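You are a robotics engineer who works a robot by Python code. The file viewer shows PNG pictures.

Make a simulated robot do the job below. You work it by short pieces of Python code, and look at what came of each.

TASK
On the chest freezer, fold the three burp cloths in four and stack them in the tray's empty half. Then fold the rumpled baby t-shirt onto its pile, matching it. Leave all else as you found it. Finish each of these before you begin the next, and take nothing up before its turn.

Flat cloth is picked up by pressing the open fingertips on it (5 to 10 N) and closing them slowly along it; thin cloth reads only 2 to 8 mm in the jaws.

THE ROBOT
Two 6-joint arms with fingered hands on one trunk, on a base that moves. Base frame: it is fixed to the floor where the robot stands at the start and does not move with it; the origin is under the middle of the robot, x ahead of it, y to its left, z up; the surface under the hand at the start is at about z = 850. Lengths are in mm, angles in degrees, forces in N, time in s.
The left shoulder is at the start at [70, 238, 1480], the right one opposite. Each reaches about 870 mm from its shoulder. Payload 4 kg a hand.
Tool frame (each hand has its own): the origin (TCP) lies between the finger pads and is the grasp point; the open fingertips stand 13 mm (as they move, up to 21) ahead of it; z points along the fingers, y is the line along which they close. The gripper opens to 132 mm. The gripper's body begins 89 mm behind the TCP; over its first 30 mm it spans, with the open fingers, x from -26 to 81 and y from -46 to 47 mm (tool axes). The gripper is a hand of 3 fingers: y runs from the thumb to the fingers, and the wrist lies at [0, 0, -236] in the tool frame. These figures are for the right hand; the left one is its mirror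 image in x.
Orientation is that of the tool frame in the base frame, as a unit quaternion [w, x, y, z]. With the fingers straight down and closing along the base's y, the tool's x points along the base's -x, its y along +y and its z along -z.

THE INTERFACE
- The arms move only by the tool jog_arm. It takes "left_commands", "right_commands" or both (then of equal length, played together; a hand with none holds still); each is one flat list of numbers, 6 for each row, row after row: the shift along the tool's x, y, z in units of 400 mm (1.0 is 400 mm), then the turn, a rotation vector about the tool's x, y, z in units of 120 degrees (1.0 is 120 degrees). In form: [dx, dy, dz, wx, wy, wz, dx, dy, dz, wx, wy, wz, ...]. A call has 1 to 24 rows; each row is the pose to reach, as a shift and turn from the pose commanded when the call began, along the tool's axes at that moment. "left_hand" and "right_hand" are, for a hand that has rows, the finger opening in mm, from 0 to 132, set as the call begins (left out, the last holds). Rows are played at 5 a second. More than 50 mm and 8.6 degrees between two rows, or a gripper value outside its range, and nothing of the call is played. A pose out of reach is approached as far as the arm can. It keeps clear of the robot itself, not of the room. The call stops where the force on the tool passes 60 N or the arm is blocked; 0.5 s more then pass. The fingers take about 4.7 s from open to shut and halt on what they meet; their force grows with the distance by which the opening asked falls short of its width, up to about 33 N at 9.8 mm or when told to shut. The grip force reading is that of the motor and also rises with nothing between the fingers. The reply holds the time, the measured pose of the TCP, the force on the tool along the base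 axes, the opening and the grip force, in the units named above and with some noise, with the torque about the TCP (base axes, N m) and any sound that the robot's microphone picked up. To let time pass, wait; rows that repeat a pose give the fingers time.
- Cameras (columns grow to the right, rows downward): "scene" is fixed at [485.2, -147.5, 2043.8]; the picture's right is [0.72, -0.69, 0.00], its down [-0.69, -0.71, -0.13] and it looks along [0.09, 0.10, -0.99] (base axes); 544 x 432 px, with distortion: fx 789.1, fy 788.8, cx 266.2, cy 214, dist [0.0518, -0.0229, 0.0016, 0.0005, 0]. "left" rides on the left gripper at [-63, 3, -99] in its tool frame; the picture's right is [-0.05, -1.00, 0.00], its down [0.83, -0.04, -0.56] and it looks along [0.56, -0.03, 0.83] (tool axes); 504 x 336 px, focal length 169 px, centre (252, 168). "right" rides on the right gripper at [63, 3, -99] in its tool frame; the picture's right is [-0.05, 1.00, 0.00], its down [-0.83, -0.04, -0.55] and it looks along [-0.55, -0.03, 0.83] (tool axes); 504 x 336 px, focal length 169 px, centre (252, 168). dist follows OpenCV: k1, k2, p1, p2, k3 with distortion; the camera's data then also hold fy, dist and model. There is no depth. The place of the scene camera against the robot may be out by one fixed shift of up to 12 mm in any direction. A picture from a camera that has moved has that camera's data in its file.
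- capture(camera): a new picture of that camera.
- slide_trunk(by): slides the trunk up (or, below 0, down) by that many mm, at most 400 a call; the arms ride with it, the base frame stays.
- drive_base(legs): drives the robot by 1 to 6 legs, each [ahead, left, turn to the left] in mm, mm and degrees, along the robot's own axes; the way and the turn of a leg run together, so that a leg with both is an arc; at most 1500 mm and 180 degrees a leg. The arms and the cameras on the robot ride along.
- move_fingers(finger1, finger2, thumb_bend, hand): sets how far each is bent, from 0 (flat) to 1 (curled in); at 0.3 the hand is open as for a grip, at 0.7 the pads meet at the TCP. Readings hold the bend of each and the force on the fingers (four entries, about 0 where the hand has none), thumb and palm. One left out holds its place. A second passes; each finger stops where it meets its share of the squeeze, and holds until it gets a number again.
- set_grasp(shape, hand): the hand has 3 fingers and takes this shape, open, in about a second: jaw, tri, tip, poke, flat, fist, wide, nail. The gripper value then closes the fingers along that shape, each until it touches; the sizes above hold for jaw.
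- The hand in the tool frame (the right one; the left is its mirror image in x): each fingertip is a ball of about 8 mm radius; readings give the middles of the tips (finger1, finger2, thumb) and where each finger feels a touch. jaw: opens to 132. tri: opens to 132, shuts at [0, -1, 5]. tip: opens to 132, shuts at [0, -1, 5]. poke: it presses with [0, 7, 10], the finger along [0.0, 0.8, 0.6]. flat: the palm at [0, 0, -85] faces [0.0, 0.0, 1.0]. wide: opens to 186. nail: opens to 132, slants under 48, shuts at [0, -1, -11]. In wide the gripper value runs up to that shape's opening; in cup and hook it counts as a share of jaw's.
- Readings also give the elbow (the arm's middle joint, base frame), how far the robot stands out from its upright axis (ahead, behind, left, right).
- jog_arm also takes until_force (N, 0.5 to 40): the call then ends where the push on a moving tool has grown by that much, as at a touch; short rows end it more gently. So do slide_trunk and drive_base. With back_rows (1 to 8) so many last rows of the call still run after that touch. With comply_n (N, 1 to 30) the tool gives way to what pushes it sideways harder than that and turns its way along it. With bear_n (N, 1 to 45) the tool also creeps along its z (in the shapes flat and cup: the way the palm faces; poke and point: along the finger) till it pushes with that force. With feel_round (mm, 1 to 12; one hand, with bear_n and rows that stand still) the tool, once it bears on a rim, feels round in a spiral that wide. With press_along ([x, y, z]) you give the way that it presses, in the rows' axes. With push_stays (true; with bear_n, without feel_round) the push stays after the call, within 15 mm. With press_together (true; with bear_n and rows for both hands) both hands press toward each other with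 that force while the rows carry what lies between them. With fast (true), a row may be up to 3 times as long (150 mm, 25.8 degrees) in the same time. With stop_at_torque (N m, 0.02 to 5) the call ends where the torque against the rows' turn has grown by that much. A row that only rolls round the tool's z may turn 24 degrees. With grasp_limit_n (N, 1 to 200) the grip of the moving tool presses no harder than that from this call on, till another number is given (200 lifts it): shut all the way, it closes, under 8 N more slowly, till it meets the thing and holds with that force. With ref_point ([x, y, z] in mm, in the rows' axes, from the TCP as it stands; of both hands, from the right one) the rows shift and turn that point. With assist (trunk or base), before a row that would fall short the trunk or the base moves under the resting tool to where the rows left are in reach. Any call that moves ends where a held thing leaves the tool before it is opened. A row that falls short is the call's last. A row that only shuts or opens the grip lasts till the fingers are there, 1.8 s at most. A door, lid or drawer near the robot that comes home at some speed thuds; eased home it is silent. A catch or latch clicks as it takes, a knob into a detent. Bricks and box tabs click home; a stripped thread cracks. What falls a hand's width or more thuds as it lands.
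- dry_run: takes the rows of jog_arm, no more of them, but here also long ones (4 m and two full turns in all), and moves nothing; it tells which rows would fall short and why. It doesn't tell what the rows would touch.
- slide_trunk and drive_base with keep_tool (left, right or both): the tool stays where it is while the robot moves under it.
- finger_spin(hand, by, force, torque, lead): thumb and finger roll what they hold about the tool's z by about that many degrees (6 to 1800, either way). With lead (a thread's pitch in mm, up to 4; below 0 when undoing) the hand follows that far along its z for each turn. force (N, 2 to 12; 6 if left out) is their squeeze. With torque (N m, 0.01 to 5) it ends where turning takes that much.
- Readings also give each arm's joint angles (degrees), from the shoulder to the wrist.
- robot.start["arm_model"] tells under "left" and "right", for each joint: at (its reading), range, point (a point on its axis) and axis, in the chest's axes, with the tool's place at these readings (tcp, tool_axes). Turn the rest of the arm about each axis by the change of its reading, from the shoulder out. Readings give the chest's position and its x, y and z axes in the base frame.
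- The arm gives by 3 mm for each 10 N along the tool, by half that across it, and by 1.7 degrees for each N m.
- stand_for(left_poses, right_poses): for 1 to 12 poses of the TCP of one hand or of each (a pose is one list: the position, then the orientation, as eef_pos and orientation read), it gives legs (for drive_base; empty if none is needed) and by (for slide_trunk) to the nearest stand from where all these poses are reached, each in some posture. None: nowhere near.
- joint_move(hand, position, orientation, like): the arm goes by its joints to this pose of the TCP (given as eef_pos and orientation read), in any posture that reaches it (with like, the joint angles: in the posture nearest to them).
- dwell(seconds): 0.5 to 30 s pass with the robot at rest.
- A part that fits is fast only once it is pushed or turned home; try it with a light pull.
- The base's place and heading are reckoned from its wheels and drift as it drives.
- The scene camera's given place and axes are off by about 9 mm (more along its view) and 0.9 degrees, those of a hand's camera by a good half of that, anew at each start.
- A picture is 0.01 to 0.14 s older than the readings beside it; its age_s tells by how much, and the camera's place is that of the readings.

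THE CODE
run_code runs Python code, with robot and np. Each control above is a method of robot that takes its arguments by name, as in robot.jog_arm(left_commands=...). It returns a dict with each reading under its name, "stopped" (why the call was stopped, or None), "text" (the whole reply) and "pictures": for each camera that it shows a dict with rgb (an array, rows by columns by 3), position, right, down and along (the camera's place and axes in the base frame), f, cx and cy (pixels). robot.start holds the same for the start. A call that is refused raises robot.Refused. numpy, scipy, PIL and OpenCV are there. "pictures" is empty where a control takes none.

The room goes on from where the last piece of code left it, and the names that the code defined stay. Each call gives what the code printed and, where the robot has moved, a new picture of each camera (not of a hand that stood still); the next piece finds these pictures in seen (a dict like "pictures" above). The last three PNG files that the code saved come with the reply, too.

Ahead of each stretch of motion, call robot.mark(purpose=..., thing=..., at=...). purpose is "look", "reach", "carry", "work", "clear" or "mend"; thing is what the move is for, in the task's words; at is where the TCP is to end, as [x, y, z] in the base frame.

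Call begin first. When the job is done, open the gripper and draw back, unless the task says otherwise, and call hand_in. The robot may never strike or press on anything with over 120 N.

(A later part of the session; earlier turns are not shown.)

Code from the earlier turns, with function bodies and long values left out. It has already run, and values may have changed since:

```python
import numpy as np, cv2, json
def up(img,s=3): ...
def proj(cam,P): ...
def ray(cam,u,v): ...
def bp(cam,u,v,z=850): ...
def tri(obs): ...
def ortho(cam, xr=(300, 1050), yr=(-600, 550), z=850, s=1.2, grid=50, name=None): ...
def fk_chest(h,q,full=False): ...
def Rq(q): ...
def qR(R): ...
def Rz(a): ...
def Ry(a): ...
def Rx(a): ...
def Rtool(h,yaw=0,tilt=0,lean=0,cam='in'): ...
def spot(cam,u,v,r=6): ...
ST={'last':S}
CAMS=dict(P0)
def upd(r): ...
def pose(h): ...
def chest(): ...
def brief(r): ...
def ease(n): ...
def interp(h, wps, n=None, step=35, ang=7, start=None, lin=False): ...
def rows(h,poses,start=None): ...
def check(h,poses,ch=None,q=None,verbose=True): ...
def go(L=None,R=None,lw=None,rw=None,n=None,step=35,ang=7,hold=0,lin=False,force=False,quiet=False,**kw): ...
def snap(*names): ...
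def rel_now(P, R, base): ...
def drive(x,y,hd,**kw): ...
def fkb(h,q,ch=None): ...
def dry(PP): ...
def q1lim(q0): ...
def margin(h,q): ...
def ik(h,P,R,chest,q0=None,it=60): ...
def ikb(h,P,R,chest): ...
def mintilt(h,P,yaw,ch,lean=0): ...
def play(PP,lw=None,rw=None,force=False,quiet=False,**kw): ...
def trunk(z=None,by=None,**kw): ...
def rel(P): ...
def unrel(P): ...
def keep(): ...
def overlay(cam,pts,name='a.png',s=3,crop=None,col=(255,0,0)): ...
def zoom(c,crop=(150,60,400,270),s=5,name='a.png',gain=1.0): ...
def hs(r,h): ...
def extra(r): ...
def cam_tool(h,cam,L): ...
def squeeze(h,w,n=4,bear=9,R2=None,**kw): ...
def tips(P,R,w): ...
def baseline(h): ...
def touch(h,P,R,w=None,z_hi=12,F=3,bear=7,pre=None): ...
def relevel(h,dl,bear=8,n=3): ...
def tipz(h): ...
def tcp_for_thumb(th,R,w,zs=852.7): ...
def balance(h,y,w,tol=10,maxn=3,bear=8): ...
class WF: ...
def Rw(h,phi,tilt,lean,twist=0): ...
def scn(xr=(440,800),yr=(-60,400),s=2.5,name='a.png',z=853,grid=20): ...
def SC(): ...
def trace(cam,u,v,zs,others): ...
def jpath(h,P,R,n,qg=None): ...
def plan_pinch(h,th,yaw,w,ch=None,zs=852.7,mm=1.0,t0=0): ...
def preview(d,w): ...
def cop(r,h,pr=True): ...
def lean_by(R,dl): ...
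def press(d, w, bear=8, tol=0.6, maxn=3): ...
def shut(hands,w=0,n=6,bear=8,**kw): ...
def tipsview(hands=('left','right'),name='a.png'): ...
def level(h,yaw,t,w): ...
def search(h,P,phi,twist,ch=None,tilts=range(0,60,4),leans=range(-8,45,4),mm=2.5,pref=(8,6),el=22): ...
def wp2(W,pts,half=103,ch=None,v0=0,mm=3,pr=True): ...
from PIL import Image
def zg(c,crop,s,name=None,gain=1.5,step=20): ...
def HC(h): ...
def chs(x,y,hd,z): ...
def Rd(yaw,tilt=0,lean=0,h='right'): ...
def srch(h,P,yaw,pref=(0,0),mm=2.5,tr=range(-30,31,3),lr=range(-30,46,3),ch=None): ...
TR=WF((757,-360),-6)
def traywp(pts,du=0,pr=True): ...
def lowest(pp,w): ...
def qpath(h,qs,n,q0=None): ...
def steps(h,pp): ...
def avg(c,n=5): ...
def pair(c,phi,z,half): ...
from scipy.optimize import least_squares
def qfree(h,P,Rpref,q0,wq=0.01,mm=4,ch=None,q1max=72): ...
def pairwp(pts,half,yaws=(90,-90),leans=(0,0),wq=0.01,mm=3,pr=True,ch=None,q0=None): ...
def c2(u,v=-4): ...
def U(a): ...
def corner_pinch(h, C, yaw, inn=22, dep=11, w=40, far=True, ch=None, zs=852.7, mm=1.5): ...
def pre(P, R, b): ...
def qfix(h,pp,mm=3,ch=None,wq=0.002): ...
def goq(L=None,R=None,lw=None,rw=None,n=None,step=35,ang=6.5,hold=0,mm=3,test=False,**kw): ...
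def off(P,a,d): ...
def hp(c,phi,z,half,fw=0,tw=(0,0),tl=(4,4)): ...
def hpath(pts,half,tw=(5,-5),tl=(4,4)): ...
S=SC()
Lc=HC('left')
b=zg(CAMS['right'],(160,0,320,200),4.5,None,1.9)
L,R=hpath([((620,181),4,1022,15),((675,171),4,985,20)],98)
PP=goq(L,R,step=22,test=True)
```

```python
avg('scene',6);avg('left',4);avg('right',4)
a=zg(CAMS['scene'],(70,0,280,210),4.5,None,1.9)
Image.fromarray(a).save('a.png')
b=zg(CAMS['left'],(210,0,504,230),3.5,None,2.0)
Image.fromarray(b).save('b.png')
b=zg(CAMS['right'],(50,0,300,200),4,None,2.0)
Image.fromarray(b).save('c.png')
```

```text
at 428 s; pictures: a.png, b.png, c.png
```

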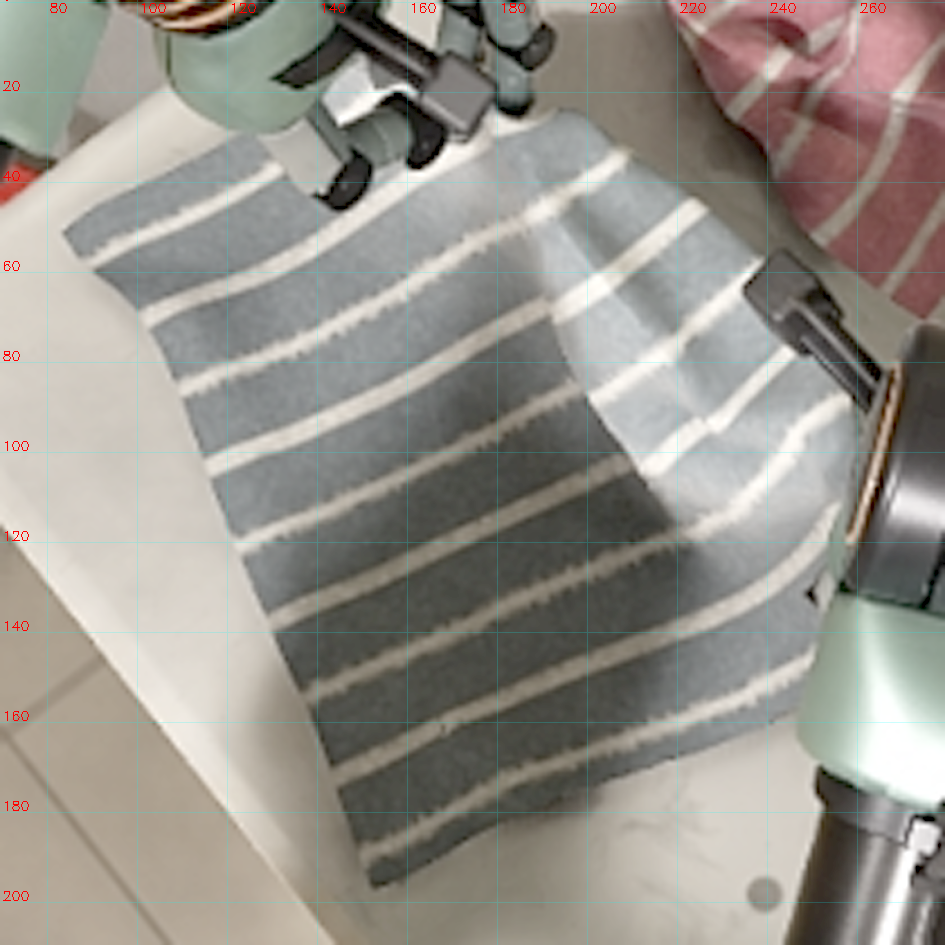

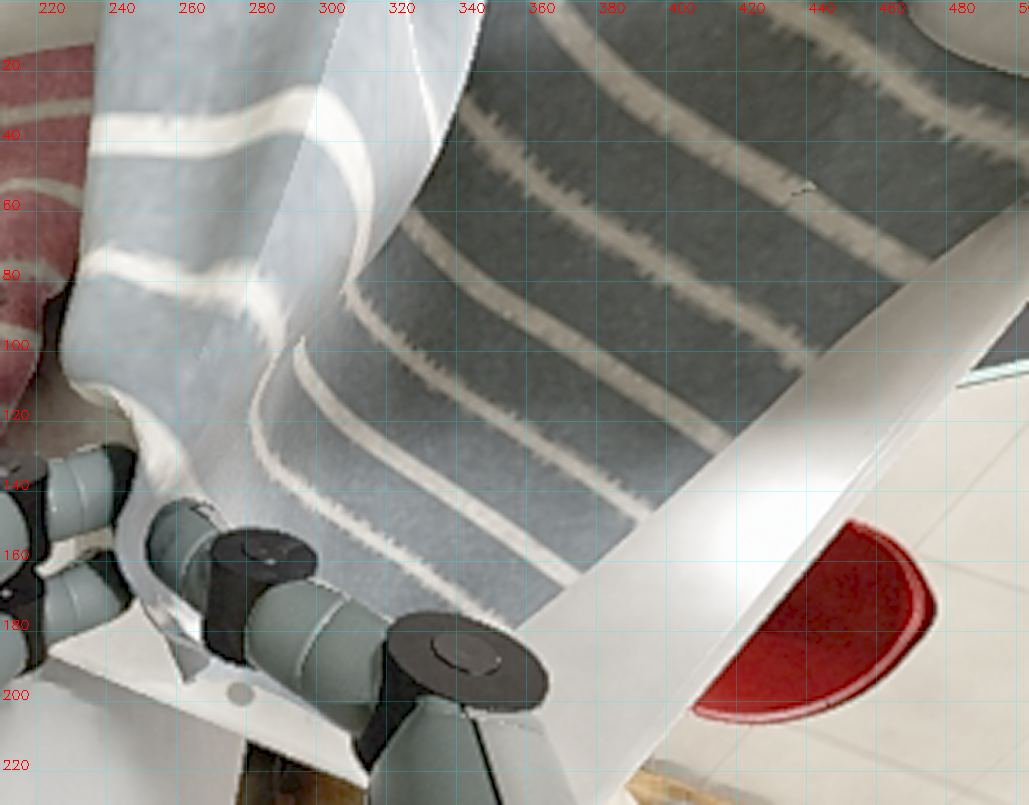

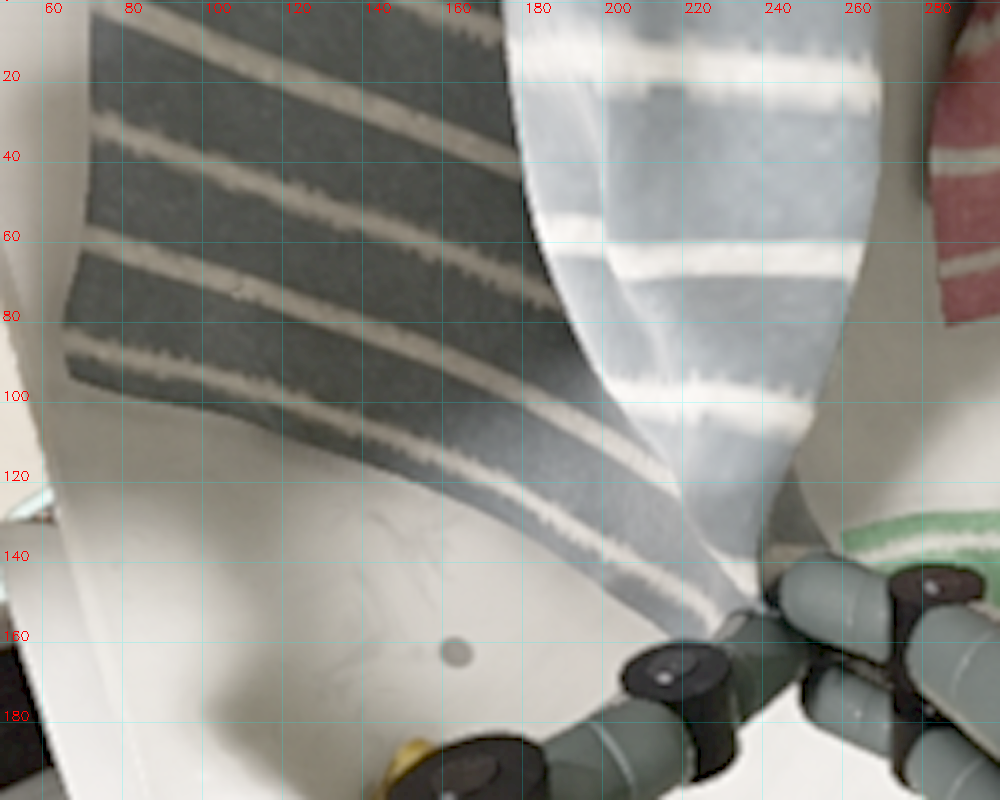

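```python
S=SC();Lc=HC('left');Rc=HC('right')
for nm,s,l in [('2end',(195,24),(232,109)),('3end',(209,34),(232,76)),('4end',(225,45),(235,39)),('3ridge',(189,47),(286,86)),('4ridge',(193,69),(312,45)),('2 at thumb',(177,31),(263,140)),('3 low',(172,55),(284,130)),('3hem',(109,86),(356,180)),('4hem',(115,104),(374,166))]:
    P,e=tri([(S,*s),(Lc,*l)]); print(nm,P.round(),np.round(e,1))
for nm,s,l in [('7end',(258,88),(253,103)),('6end',(249,74),(265,64)),('5end',(238,58),(269,22)),('7ridge',(232,114),(201,98)),('6ridge',(212,104),(184,58)),('9hem',(150,190),(66,85)),('8hem',(144,173),(70,59)),('corner',(153,196),(67,93))]:
    P,e=tri([(S,*s),(Rc,*l)]); print(nm,P.round(),np.round(e,1))
for h in('left','right'): print(h,pose(h)[0],tips(*pose(h),3).round())
```

```text
2end [685. 238. 988.] [2. 2.]
3end [693. 219. 973.] [2.6 2.6]
4end [701. 195. 959.] [1.8 1.8]
3ridge [657. 220. 982.] [0.9 0.9]
4ridge [645. 196. 969.] [4.7 4.7]
2 at thumb [675. 275. 905.] [1.1 1.1]
3 low [654. 270. 849.] [3.9 3.9]
3hem [546. 306. 857.] [4.1 4.1]
4hem [533. 280. 853.] [5.3 5.3]
7end [686. 113. 972.] [0.2 0.2]
6end [692. 136. 975.] [1.6 1.6]
5end [707. 176. 927.] [0.8 0.8]
7ridge [643. 122. 919.] [1.6 1.6]
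6ridge [633. 155. 914.] [0.7 0.7]
9hem [480. 141. 849.] [1.9 1.9]
8hem [492. 168. 846.] [2.2 2.2]
corner [477. 132. 848.] [2.5 2.5]
left [668.5 268.  985.2] [[679. 280. 980.]
 [681. 257. 985.]
 [660. 266. 979.]]
right [681.9  72.8 984.9] [[692.  86. 984.]
 [693.  63. 978.]
 [672.  74. 980.]]
at 428 s; pictures: none, as the robot has not moved
```

```python
def dens(p,n=200):
    p=np.array(p,float); s=np.r_[0,np.cumsum(np.linalg.norm(np.diff(p,axis=0),axis=1))]; t=np.linspace(0,s[-1],n)
    return np.c_[np.interp(t,s,p[:,0]),np.interp(t,s,p[:,1])]
def curve3(cA,pa,cB,pb,n=14):
    A=dens(pa,n);B=dens(pb,200);out=[]
    for a in A:
        res=[tri([(cA,*a),(cB,*b)]) for b in B]; k=int(np.argmin([r[1][0] for r in res])); out.append(np.r_[res[k][0],res[k][1][0]])
    out=np.array(out); print(out.round().astype(int).tolist()); print('len',np.linalg.norm(np.diff(out[:,:3],axis=0),axis=1).sum()); return out
print(Lc['position'].round(),Rc['position'].round())
c3=curve3(S,[(109,86),(125,80),(140,74),(156,65),(172,55),(189,47)],Lc,[(358,181),(330,163),(305,147),(288,135),(282,124),(283,112),(288,100),(286,86)],10)
c4=curve3(S,[(115,104),(135,96),(155,87),(175,75),(191,67)],Lc,[(374,166),(340,143),(315,126),(300,112),(295,98)],8)
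c9=curve3(S,[(150,190),(165,181),(185,171),(210,162),(235,152),(250,146)],Rc,[(66,85),(90,91),(120,100),(160,116),(200,138),(228,153)],8)
c8=curve3(S,[(144,173),(170,161),(195,150),(220,141),(240,129),(255,113)],Rc,[(70,59),(110,72),(150,85),(185,102),(218,123)],8)
```

```text
[ 648.  226. 1094.] [ 669.  110. 1096.]
[[549, 318, 810, 0], [564, 314, 805, 0], [579, 309, 801, 0], [594, 305, 796, 0], [609, 299, 800, 0], [624, 291, 812, 0], [637, 283, 829, 0], [650, 274, 844, 0], [659, 257, 882, 0], [657, 222, 976, 0]]
len 274.03059393515974
[[535, 287, 818, 0], [553, 280, 817, 0], [571, 273, 817, 0], [589, 266, 819, 0], [607, 259, 825, 0], [624, 251, 839, 0], [640, 241, 856, 0], [653, 225, 891, 0]]
len 167.2315326950631
[[480, 142, 838, 0], [504, 135, 844, 0], [527, 128, 848, 0], [549, 119, 852, 0], [571, 109, 855, 0], [592, 98, 862, 0], [613, 87, 873, 0], [633, 76, 884, 0]]
len 174.57570159814773
[[492, 170, 830, 0], [519, 160, 831, 0], [546, 151, 832, 0], [572, 141, 835, 0], [598, 128, 843, 0], [622, 115, 862, 0], [644, 104, 897, 0], [661, 97, 945, 3]]
len 243.56417248367902
at 428 s; pictures: none, as the robot has not moved
```

```python
avg('left',8);avg('right',8)
a=zg(CAMS['left'],(200,70,310,210),7,None,1.7,10)
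b=zg(CAMS['right'],(190,70,300,210),7,None,1.7,10)
Image.fromarray(np.hstack([a,b])).save('a.png')
```

```text
at 428 s; pictures: a.png
```

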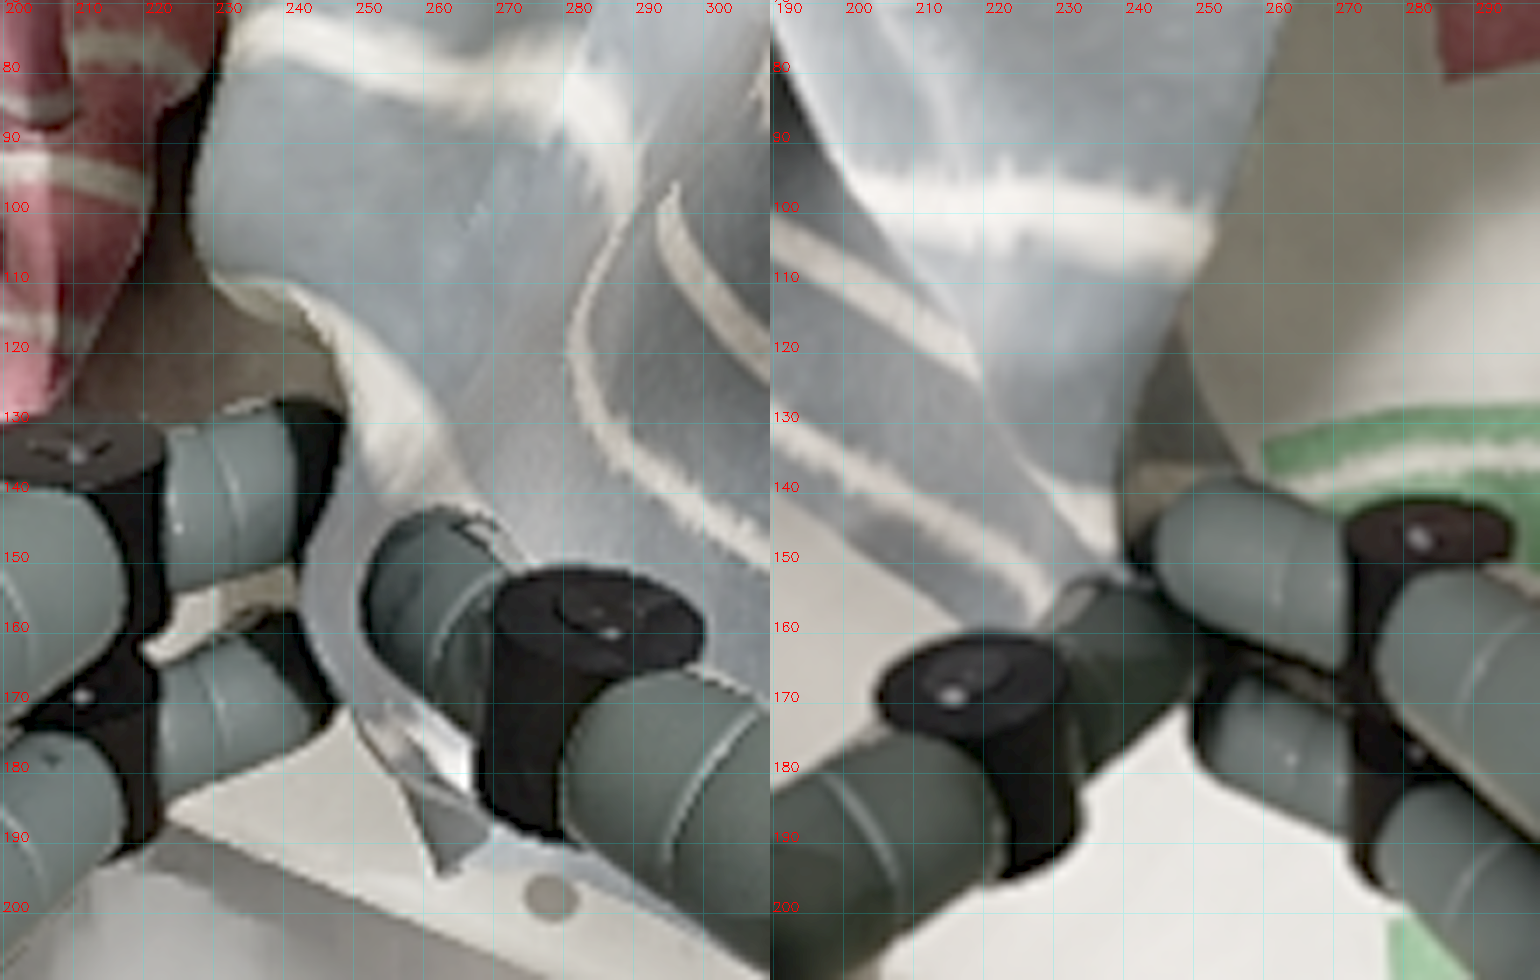

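```python
print([m for m in dir(TR) if not m.startswith('_')])
W=WF((523,245),-20.5)
wl=[(170,98,90,25),(135,100,88,30),(95,100,65,35),(62,100,32,40),(52,100,14,40)]
wr=[(178,-98,104,20),(132,-96,104,25),(85,-96,78,30),(48,-96,36,35),(36,-96,14,35)]
def tryb(ch):
    for h,w_ in(('left',wl),('right',wr)):
        q=np.array(ST['last'][h+'_joint angles'])
        for a,b,hh,ln in w_:
            P=W.p(a,b,853+hh); Rp=Rw(h,-15,4,ln,0)
            q,p,r_,dv=qfree(h,P,Rp,q,ch=ch,mm=3)
            print(h[0],P.round(),round(np.linalg.norm(p-P),1),round(dv),q.round().astype(int).tolist(),'z',(Rz(20.5)@r_[:,2]).round(2),'y',(Rz(20.5)@r_[:,1]).round(2))
tryb(chest())
print();tryb(chs(85,-72,38,1365))
```

```text
['O', 'R', 'inv', 'p', 'phi']
l [717. 277. 943.] 0.0 1 [55, -13, 0, 30, 10, -65, -36] z [ 0.44 -0.01 -0.9 ] y [0.9  0.09 0.43]
l [684. 291. 941.] 0.0 0 [42, -10, 0, 51, 14, -73, -39] z [ 0.5  -0.03 -0.87] y [0.87 0.08 0.49]
l [647. 305. 918.] 0.0 0 [31, -7, 0, 64, 20, -72, -44] z [ 0.57 -0.02 -0.82] y [0.82 0.08 0.57]
l [616. 317. 885.] 0.0 0 [24, -2, 0, 68, 29, -66, -49] z [ 0.64 -0.01 -0.77] y [0.77 0.07 0.64]
l [607. 320. 867.] 0.0 0 [23, -2, 0, 66, 31, -64, -51] z [ 0.64 -0.01 -0.76] y [0.76 0.07 0.64]
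r [655.  91. 957.] 0.2 27 [30, -10, 0, 79, 4, -105, 45] z [-0.12  0.19 -0.97] y [ 0.98  0.16 -0.09]
r [613. 109. 957.] 0.3 43 [29, -9, 0, 80, 15, -109, 47] z [-0.31  0.23 -0.92] y [ 0.94  0.21 -0.27]
r [569. 125. 931.] 0.5 58 [6, -7, 0, 97, 35, -84, 30] z [-0.3   0.65 -0.7 ] y [ 0.93  0.36 -0.07]
r [534. 138. 889.] 0.6 68 [0, -7, 0, 92, 44, -73, 15] z [-0.35  0.73 -0.59] y [ 0.9   0.43 -0.01]
r [523. 142. 867.] 0.6 70 [0, -7, 0, 87, 47, -71, 12] z [-0.38  0.73 -0.57] y [ 0.9   0.44 -0.03]

l [717. 277. 943.] 6.6 36 [47, -16, 0, 24, 54, -42, -77] z [ 0.88 -0.   -0.48] y [0.48 0.11 0.87]
l [684. 291. 941.] 0.4 19 [50, -15, 0, 28, 37, -54, -62] z [ 0.75 -0.09 -0.66] y [0.67 0.1  0.74]
l [647. 305. 918.] 0.0 5 [50, -15, 0, 29, 23, -63, -53] z [ 0.57 -0.11 -0.81] y [0.82 0.08 0.57]
l [616. 317. 885.] 0.0 4 [38, -12, 0, 43, 29, -62, -60] z [ 0.65 -0.08 -0.76] y [0.76 0.07 0.65]
l [607. 320. 867.] 0.0 3 [36, -11, 0, 43, 29, -60, -61] z [ 0.65 -0.05 -0.76] y [0.76 0.07 0.65]
r [655.  91. 957.] 0.1 8 [17, -7, 0, 99, -12, -102, 48] z [ 0.2   0.16 -0.97] y [0.97 0.11 0.22]
r [613. 109. 957.] 0.2 23 [13, -7, 0, 105, -1, -103, 49] z [ 0.05  0.27 -0.96] y [0.98 0.15 0.1 ]
r [569. 125. 931.] 0.3 37 [4, -7, 0, 109, 9, -93, 47] z [-0.07  0.42 -0.9 ] y [0.97 0.22 0.03]
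r [534. 138. 889.] 0.3 48 [-3, -7, 0, 106, 17, -83, 41] z [-0.16  0.5  -0.85] y [ 0.96  0.29 -0.  ]
r [523. 142. 867.] 0.4 50 [-4, -7, 0, 103, 20, -78, 38] z [-0.19  0.52 -0.83] y [ 0.95  0.31 -0.02]
at 428 s; pictures: none, as the robot has not moved
```

```python
def qcl(h,P,phi,ln,q0,ch=None,mm=3,wx=2.0,wq=0.005,tl=4):
    # keep the grip's ridge (tool x) square to heading phi; tilt and lean as near to wish as the arm allows
    ch=ch or chest(); idx=[0,1,3,4,5,6]; q0=np.array(q0,float); Rp=Rw(h,phi,tl,ln,0); e1=np.r_[U(phi)[:2],0]
    def full(x): q=q0.copy(); q[idx]=x; return q
    def res(x):
        q=full(x); p,r=fkb(h,q,ch)
        return np.r_[(p-P)*6,57*(r[:,2]-Rp[:,2]),wx*57*(r[:,0]@e1),8*(r[:,1]-Rp[:,1]),np.sqrt(wq)*(q-q0)[idx],30*max(0,mm-margin(h,q)),10*max(0,28-q[3])]
    o=least_squares(res,q0[idx],max_nfev=150); q=full(o.x); p,r=fkb(h,q,ch)
    return q,p,r
def cw(W,h,pts,ch=None,q=None,pr=True,phi=None):
    q=np.array(ST['last'][h+'_joint angles']) if q is None else q; out=[]
    for pt in pts:
        a,b,hh,ln=pt[:4]; P=W.p(a,b,853+hh); q,p,r_=qcl(h,P,pt[4] if len(pt)>4 else W.phi,ln,q,ch); out.append((P,r_))
        if pr: print(h[0],P.round(),round(np.linalg.norm(p-P),1),q.round().astype(int).tolist(),'z',(Rz(-W.phi)@r_[:,2]).round(2),'x',(Rz(-W.phi)@r_[:,0]).round(2))
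    return out
L=cw(W,'left',[(175,98,82,30,-10),(135,100,80,35,-17),(95,100,60,42)])
R=cw(W,'right',[(182,-98,96,20,-10),(132,-96,94,25,-17),(85,-96,70,30)])
n=14
PP=goq(L,R,n=n,test=True)
print([round(np.linalg.norm(a[0]-b[0])) for a,b in zip(PP['left'],PP['right'])]); print(steps('left',PP['left']),steps('right',PP['right']))
for a,b in zip(PP['left'],PP['right']): print(W.inv(a[0]).round(),W.inv(b[0]).round())
print(dry(PP)['text'][:200])
```

```text
l [721. 276. 935.] 0.0 [49, -13, 0, 36, 10, -62, -31] z [ 0.5   0.03 -0.86] x [-0.18  0.98 -0.08]
l [684. 291. 933.] 0.0 [39, -9, 0, 53, 19, -69, -42] z [ 0.57 -0.04 -0.82] x [-0.06  0.99 -0.09]
l [647. 305. 913.] 0.0 [30, -4, 0, 62, 32, -68, -50] z [ 0.67 -0.07 -0.74] x [ 0.    1.   -0.09]
r [659.  89. 949.] 0.2 [29, -10, 0, 79, 4, -103, 42] z [-0.1   0.2  -0.97] x [-0.18  0.96  0.22]
r [613. 109. 947.] 0.3 [29, -10, 0, 77, 14, -108, 51] z [-0.32  0.2  -0.93] x [-0.06  0.97  0.23]
r [569. 125. 923.] 0.4 [30, -10, 0, 68, 22, -109, 56] z [-0.51  0.15 -0.85] x [-0.    0.99  0.17]
[193, 192, 191, 191, 191, 192, 194, 197, 198, 197, 197, 197, 197, 197]
(np.float64(19.4), np.float64(3.3)) (np.float64(14.6), np.float64(3.8))
[139.  76. 979.] [ 207. -104.  979.]
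[150.  81. 971.] [ 204. -103.  971.]
[160.  85. 963.] [ 199. -102.  962.]
[168.  89. 955.] [ 193. -100.  955.]
[173.  92. 947.] [185. -99. 950.]
[175.  94. 941.] [176. -97. 949.]
[175.  97. 937.] [163. -96. 948.]
[174.  99. 935.] [148. -96. 948.]
[158. 100. 934.] [134. -96. 947.]
[139. 100. 933.] [122. -96. 945.]
[125. 100. 931.] [110. -96. 940.]
[113. 100. 925.] [100. -96. 934.]
[103. 100. 919.] [ 92. -96. 928.]
[ 95. 100. 913.] [ 85. -96. 923.]
every row is in reach
left fingertips at the last pose, as now bent (base frame): [[651.0, 292.0, 915.0], [660.0, 314.0, 915.0], [643.0, 307.0, 906.0]]
right fingertips at the last pose, as now bent (
at 428 s; pictures: scene
```

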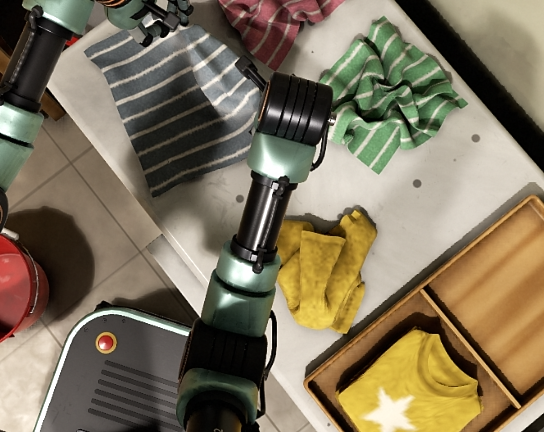

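```python
for b in [(85,-72,38,1365),(85,-72,44,1365),(60,-75,38,1365),(60,-75,38,1330),(85,-72,42,1330)]:
    print(b); ch=chs(*b)
    cw(W,'left',[(110,100,70,48),(52,100,14,45)],ch); cw(W,'right',[(100,-96,78,30),(36,-96,14,35)],ch)
```

```text
(85, -72, 38, 1365)
l [661. 300. 923.] 0.0 [44, -13, 0, 35, 36, -57, -62] z [ 0.74 -0.09 -0.67] x [-0.    0.99 -0.14]
l [607. 320. 867.] 0.0 [35, -10, 0, 42, 36, -59, -66] z [ 0.7  -0.07 -0.71] x [ 0.   1.  -0.1]
r [583. 120. 931.] 0.2 [6, -7, 0, 107, 6, -96, 59] z [-0.03  0.37 -0.93] x [-0.    0.93  0.37]
r [523. 142. 867.] 0.3 [-2, -7, 0, 102, 19, -81, 54] z [-0.21  0.48 -0.85] x [-0.    0.87  0.49]
(85, -72, 44, 1365)
l [661. 300. 923.] 8.1 [45, -16, 0, 23, 60, -47, -88] z [ 0.89 -0.03 -0.45] x [-0.    1.   -0.08]
l [607. 320. 867.] 1.7 [39, -13, 0, 27, 57, -48, -91] z [ 0.85 -0.02 -0.53] x [ 0.    1.   -0.04]
r [583. 120. 931.] 0.2 [5, -7, 0, 110, -7, -99, 63] z [ 0.11  0.25 -0.96] x [-0.    0.97  0.25]
r [523. 142. 867.] 0.3 [-4, -7, 0, 106, 7, -86, 63] z [-0.09  0.36 -0.93] x [-0.    0.93  0.36]
(60, -75, 38, 1365)
l [661. 300. 923.] 0.3 [46, -14, 0, 28, 44, -46, -74] z [ 0.81 -0.01 -0.59] x [-0.    1.   -0.02]
l [607. 320. 867.] 0.0 [43, -11, 0, 28, 38, -51, -70] z [ 0.71 -0.05 -0.7 ] x [ 0.    1.   -0.07]
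r [583. 120. 931.] 0.2 [12, -7, 0, 101, 2, -98, 60] z [ 0.01  0.3  -0.95] x [-0.    0.95  0.3 ]
r [523. 142. 867.] 0.3 [0, -7, 0, 100, 15, -80, 55] z [-0.14  0.48 -0.87] x [-0.    0.87  0.48]
(60, -75, 38, 1330)
l [661. 300. 923.] 0.0 [49, -15, 0, 32, 34, -57, -59] z [ 0.74 -0.07 -0.67] x [-0.    0.99 -0.11]
l [607. 320. 867.] 0.0 [40, -11, 0, 41, 34, -60, -62] z [ 0.7  -0.07 -0.71] x [ 0.   1.  -0.1]
r [583. 120. 931.] 0.2 [20, -7, 0, 97, 1, -111, 61] z [-0.05  0.17 -0.98] x [-0.    0.99  0.17]
r [523. 142. 867.] 0.3 [1, -7, 0, 105, 16, -86, 57] z [-0.15  0.48 -0.86] x [-0.    0.87  0.49]
(85, -72, 42, 1330)
l [661. 300. 923.] 0.4 [48, -15, 0, 28, 50, -57, -67] z [ 0.84 -0.14 -0.53] x [-0.    0.96 -0.26]
l [607. 320. 867.] 0.0 [42, -13, 0, 36, 37, -63, -63] z [ 0.71 -0.14 -0.69] x [ 0.    0.98 -0.2 ]
r [583. 120. 931.] 0.2 [8, -7, 0, 113, -2, -105, 62] z [ 0.05  0.29 -0.96] x [-0.    0.96  0.29]
r [523. 142. 867.] 0.3 [-2, -7, 0, 110, 12, -91, 61] z [-0.14  0.4  -0.91] x [-0.    0.91  0.4 ]
at 428 s; pictures: none, as the robot has not moved
```

```python
L=cw(W,'left',[(175,98,82,32,-10),(145,100,80,42,-17),(112,100,70,51)])
R=cw(W,'right',[(182,-98,96,20,-10),(142,-96,94,25,-17),(105,-96,82,30)])
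for hd in (30,34,38): print(hd,ikb('left',*L[-1],chs(85,-72,hd,1365)),ikb('right',*R[-1],chs(85,-72,hd,1365))[0])
PP=goq(L,R,n=13,test=True)
print([round(np.linalg.norm(a[0]-b[0])) for a,b in zip(PP['left'],PP['right'])])
robot.mark(purpose='work',thing='blue burp cloth: first fold',at=[620,208,930])
r=play(PP)
avg('scene',4);avg('left',2);avg('right',2)
scn(xr=(420,800),yr=(20,400),s=2.5)
```

```text
l [721. 276. 935.] 0.0 [47, -13, 0, 40, 11, -62, -31] z [ 0.53  0.03 -0.85] x [-0.18  0.98 -0.08]
l [694. 288. 933.] 0.0 [37, -8, 0, 54, 26, -63, -45] z [ 0.67 -0.03 -0.74] x [-0.06  0.99 -0.09]
l [663. 299. 923.] 0.0 [29, -3, 0, 61, 41, -61, -55] z [ 0.77 -0.07 -0.63] x [ 0.    0.99 -0.11]
r [659.  89. 949.] 0.2 [29, -10, 0, 79, 4, -103, 42] z [-0.1   0.2  -0.97] x [-0.18  0.96  0.22]
r [622. 105. 947.] 0.3 [30, -10, 0, 77, 12, -107, 51] z [-0.28  0.19 -0.94] x [-0.06  0.97  0.22]
r [588. 118. 935.] 0.3 [30, -10, 0, 72, 19, -109, 56] z [-0.43  0.16 -0.89] x [-0.    0.98  0.18]
30 (7.504198906355116, array([ 32.33905724,  -5.8805654 ,   0.        ,  55.3545939 ,
        40.04817096, -60.1427758 , -57.6336035 ])) 5.284245549743574
34 (4.591803825283911, array([ 36.50537541,  -9.83454003,   0.        ,  47.66402681,
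        38.71797449, -58.40975337, -60.88553763])) 4.6539500867333174
38 (2.3133571151914243, array([ 41.62990077, -13.42671609,   0.        ,  37.76986019,
        38.55299914, -55.45092569, -64.59424313])) 4.8714285479215675
[194, 192, 191, 192, 193, 194, 196, 197, 197, 197, 197, 197, 196]
NOTE ["left joints allow a turn about the tool's z of: [110.0, -220.0]", "right joints allow a turn about the tool's z of: [110.0, -220.0]"]
t 431.6 stopped None
  left [661.4, 300.6, 923.1] F [0.1, -0.4, 0.2] w 4.6 gf 6.7 q [28.2, -2.8, 0.0, 62.9, 41.2, -61.8, -54.9]
  right [587.0, 119.1, 935.5] F [0.3, 0.9, 0.1] w 3.0 gf 15.1 q [29.3, -10.0, 0.0, 73.5, 18.7, -109.7, 56.3]
at 432 s; pictures: scene, right, left, a.png
```

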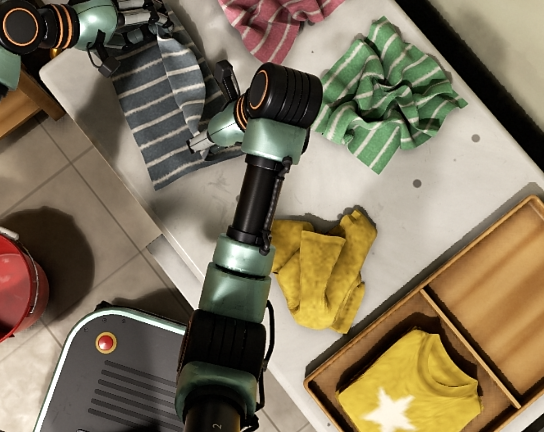

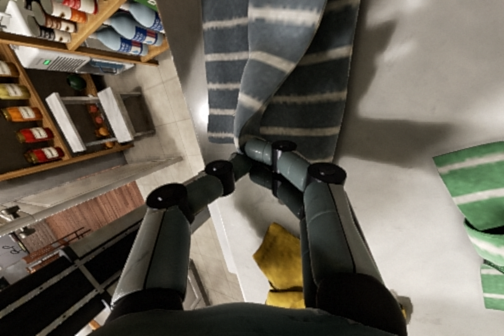

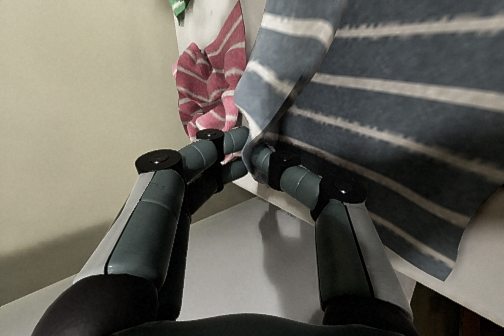

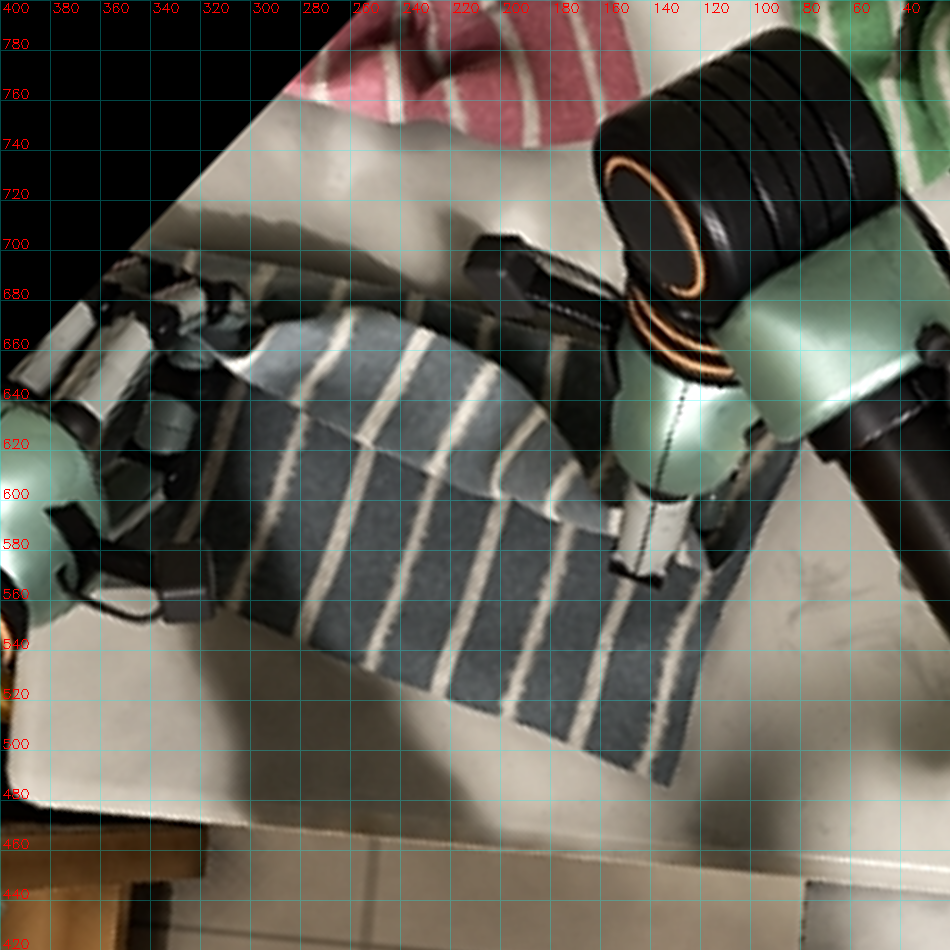

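```python
r=drive(85,-72,37.5,keep_tool='both')
avg('scene',4);avg('left',2);avg('right',2)
scn(xr=(420,800),yr=(20,400),s=2.5)
```

```text
t 434.0 stopped None
  left [663.4, 299.4, 923.1] F [0.1, -0.3, 0.1] w 4.6 gf 6.6 q [38.5, -13.1, 0.0, 43.9, 37.2, -57.6, -62.7]
  right [588.1, 118.2, 935.2] F [0.1, 0.8, 0.0] w 3.0 gf 14.6 q [22.1, 3.3, 0.0, 85.5, 31.9, -110.8, 64.9]
[93.4, -72.0, 37.8] [94.2, -68.8, 1365.2]
at 434 s; pictures: scene, a.png
```

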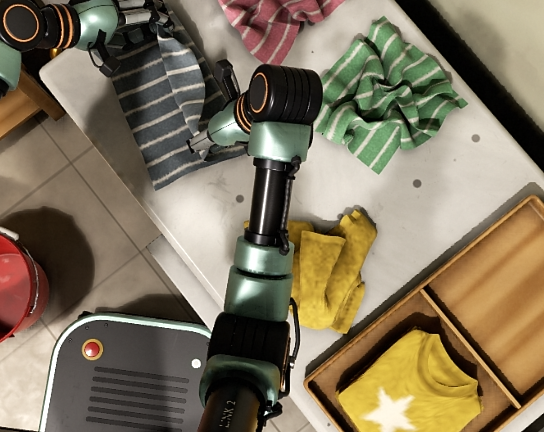

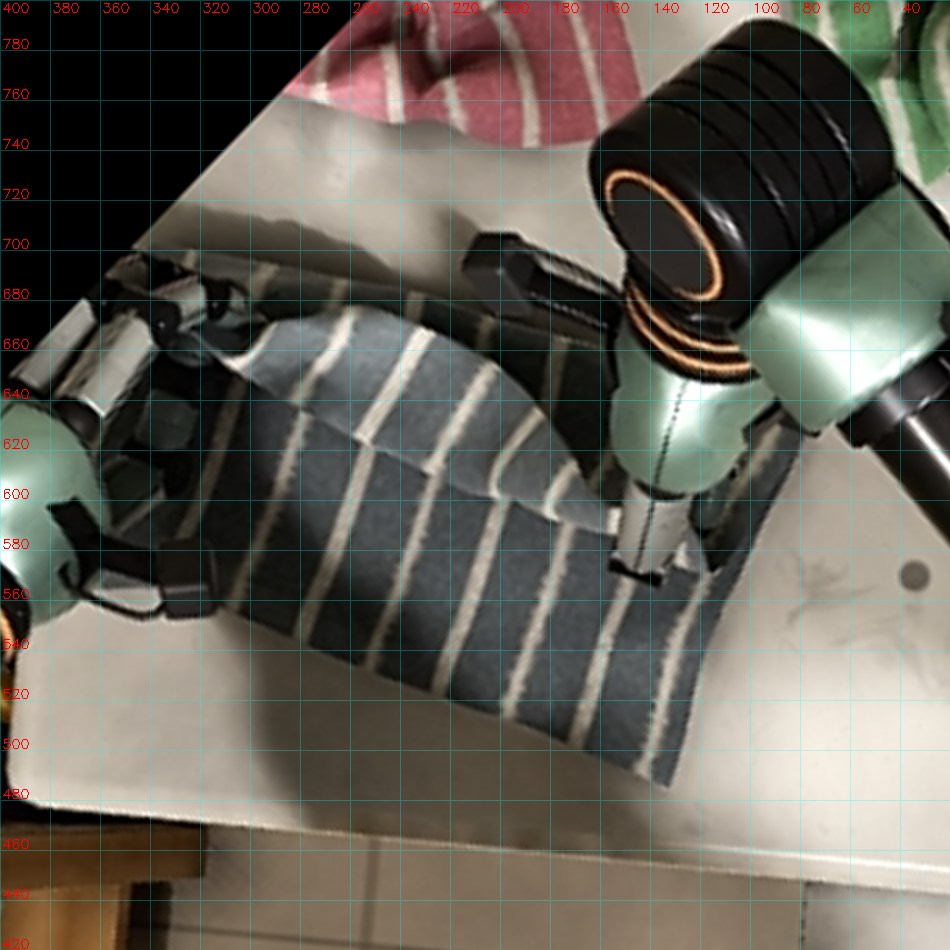

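```python
Lc=HC('left');Rc=HC('right');S=SC()
W=WF((533,252),-20.5)
for nm,c,p in [('Rcorner r',Rc,(208,142)),('Rcorner s',S,(155,190)),('Lcorner l',Lc,(446,281)),('fold R r',Rc,(336,163)),('fold mid r',Rc,(357,22))]:
    P=bp(c,*p,854); print(nm,P.round(),W.inv(P).round())
for h in('left','right'): print(W.inv(pose(h)[0]).round())
a=zg(CAMS['left'],(200,0,504,300),3,None,1.9)
b=zg(CAMS['right'],(180,0,400,300),3,None,1.9)
Image.fromarray(np.hstack([a,b])).save('a.png')
```

```text
Rcorner r [485. 137. 854.] [  -5. -124.  854.]
Rcorner s [486. 133. 854.] [  -3. -128.  854.]
Lcorner l [567. 385. 854.] [-15. 136. 854.]
fold R r [635.  83. 854.] [ 154. -123.  854.]
fold mid r [665. 192. 854.] [145. -10. 854.]
[106.  90. 923.]
[  98. -106.  935.]
at 434 s; pictures: a.png
```

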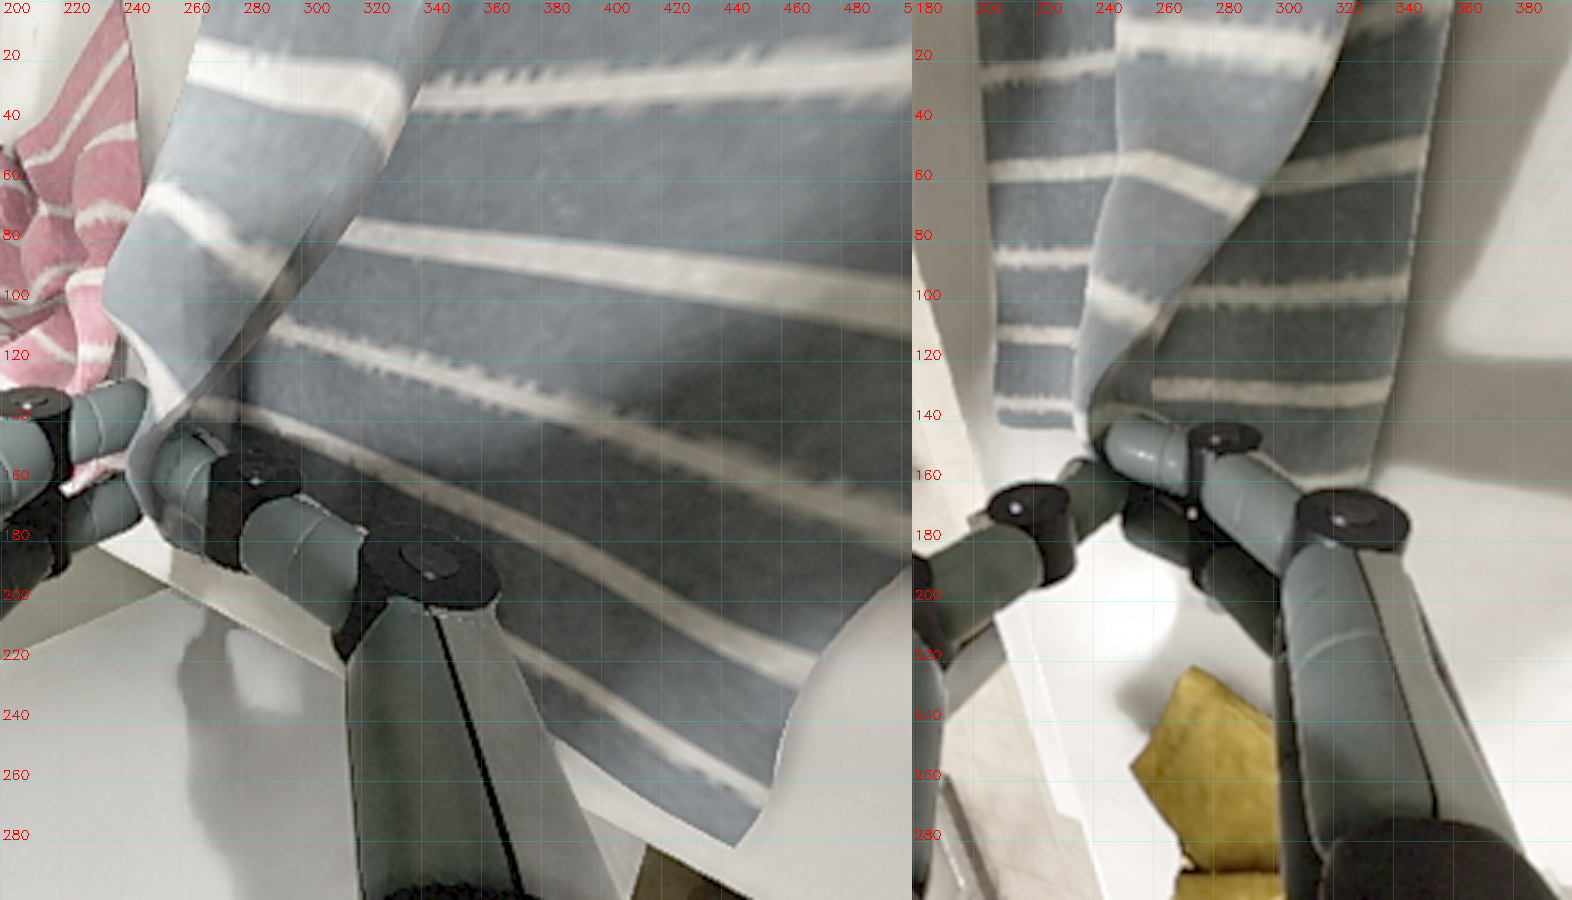

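```python
L=cw(W,'left',[(75,98,48,47),(54,104,26,44),(48,104,17,42)])
R=cw(W,'right',[(62,-99,55,30),(37,-92,26,30),(31,-92,15,30)])
PP=goq(L,R,n=10,test=True)
print([round(np.linalg.norm(a[0]-b[0])) for a,b in zip(PP['left'],PP['right'])],steps('left',PP['left']),steps('right',PP['right']))
print(lowest(PP['left'],4),lowest(PP['right'],4))
robot.mark(purpose='work',thing='blue burp cloth: first fold',at=[572,243,869])
r=play(PP)
avg('scene',4);avg('left',2);avg('right',2)
scn(xr=(420,800),yr=(20,400),s=2.5)
```

```text
l [638. 318. 901.] 0.0 [38, -11, 0, 42, 36, -59, -64] z [ 0.73 -0.07 -0.68] x [ 0.   1.  -0.1]
l [620. 331. 879.] 0.0 [39, -10, 0, 40, 35, -59, -65] z [ 0.69 -0.07 -0.72] x [ 0.    1.   -0.09]
l [614. 333. 870.] 0.0 [39, -9, 0, 38, 33, -59, -64] z [ 0.67 -0.07 -0.74] x [ 0.    1.   -0.09]
r [556. 138. 908.] 0.3 [3, -7, 0, 104, 14, -91, 58] z [-0.16  0.43 -0.89] x [-0.    0.9   0.43]
r [535. 153. 879.] 0.3 [1, -7, 0, 100, 20, -84, 55] z [-0.24  0.47 -0.85] x [-0.    0.88  0.48]
r [530. 155. 868.] 0.3 [1, -7, 0, 98, 21, -82, 54] z [-0.25  0.48 -0.84] x [-0.    0.87  0.49]
left dev max 1 end 0 (np.float64(10.0), np.float64(1.3))
[198, 199, 201, 201, 202, 202, 202, 198, 197, 197] (np.float64(10.0), np.float64(1.3)) (np.float64(19.2), np.float64(4.0))
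851.9791631470148 847.5209388304064
NOTE ["left joints allow a turn about the tool's z of: [100.0, -230.0]", "right joints allow a turn about the tool's z of: [110.0, -220.0]"]
t 436.8 stopped None
  left [613.8, 333.1, 870.0] F [0.0, -0.3, 0.0] w 4.6 gf 6.5 q [37.6, -9.3, 0.0, 41.4, 33.0, -59.9, -63.6]
  right [530.6, 155.4, 871.8] F [1.0, 0.0, 8.5] w 3.2 gf 14.9 q [0.4, -7.5, 0.0, 99.2, 20.7, -82.6, 53.3]
at 437 s; pictures: scene, right, left, a.png
```

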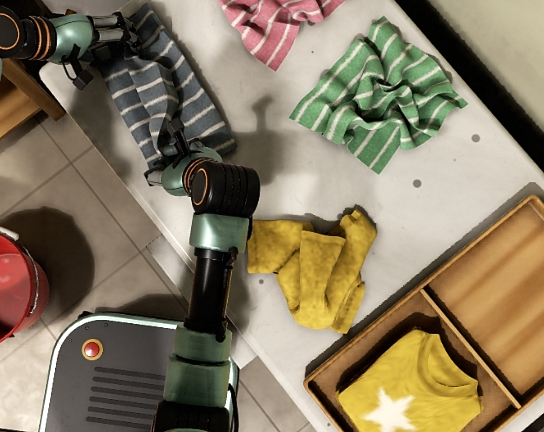

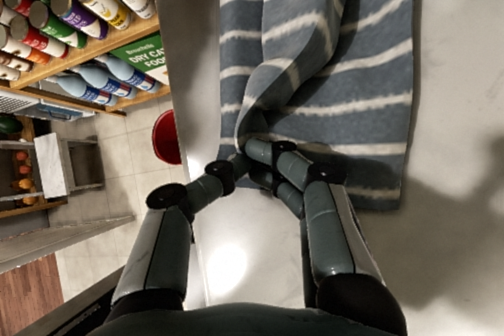

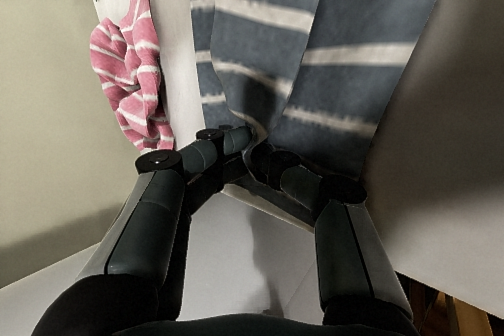

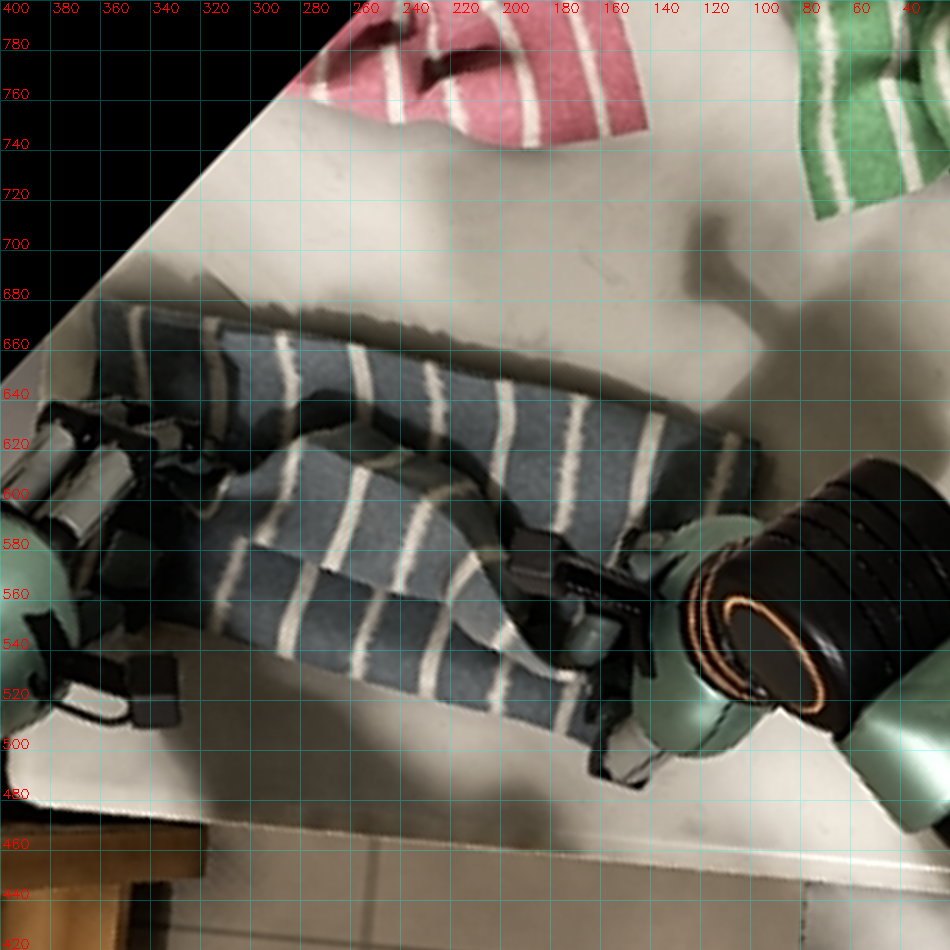

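```python
avg('scene',6);avg('left',4);avg('right',4)
Lc=HC('left');Rc=HC('right');S=SC()
a=zg(CAMS['left'],(170,0,450,240),3.4,None,2.0)
b=zg(CAMS['right'],(190,0,430,240),3.4,None,1.8)
Image.fromarray(np.hstack([a,b])).save('a.png')
Image.fromarray(zg(CAMS['scene'],(80,0,260,200),4.8,None,1.9)).save('b.png')
```

```text
at 437 s; pictures: a.png, b.png
```

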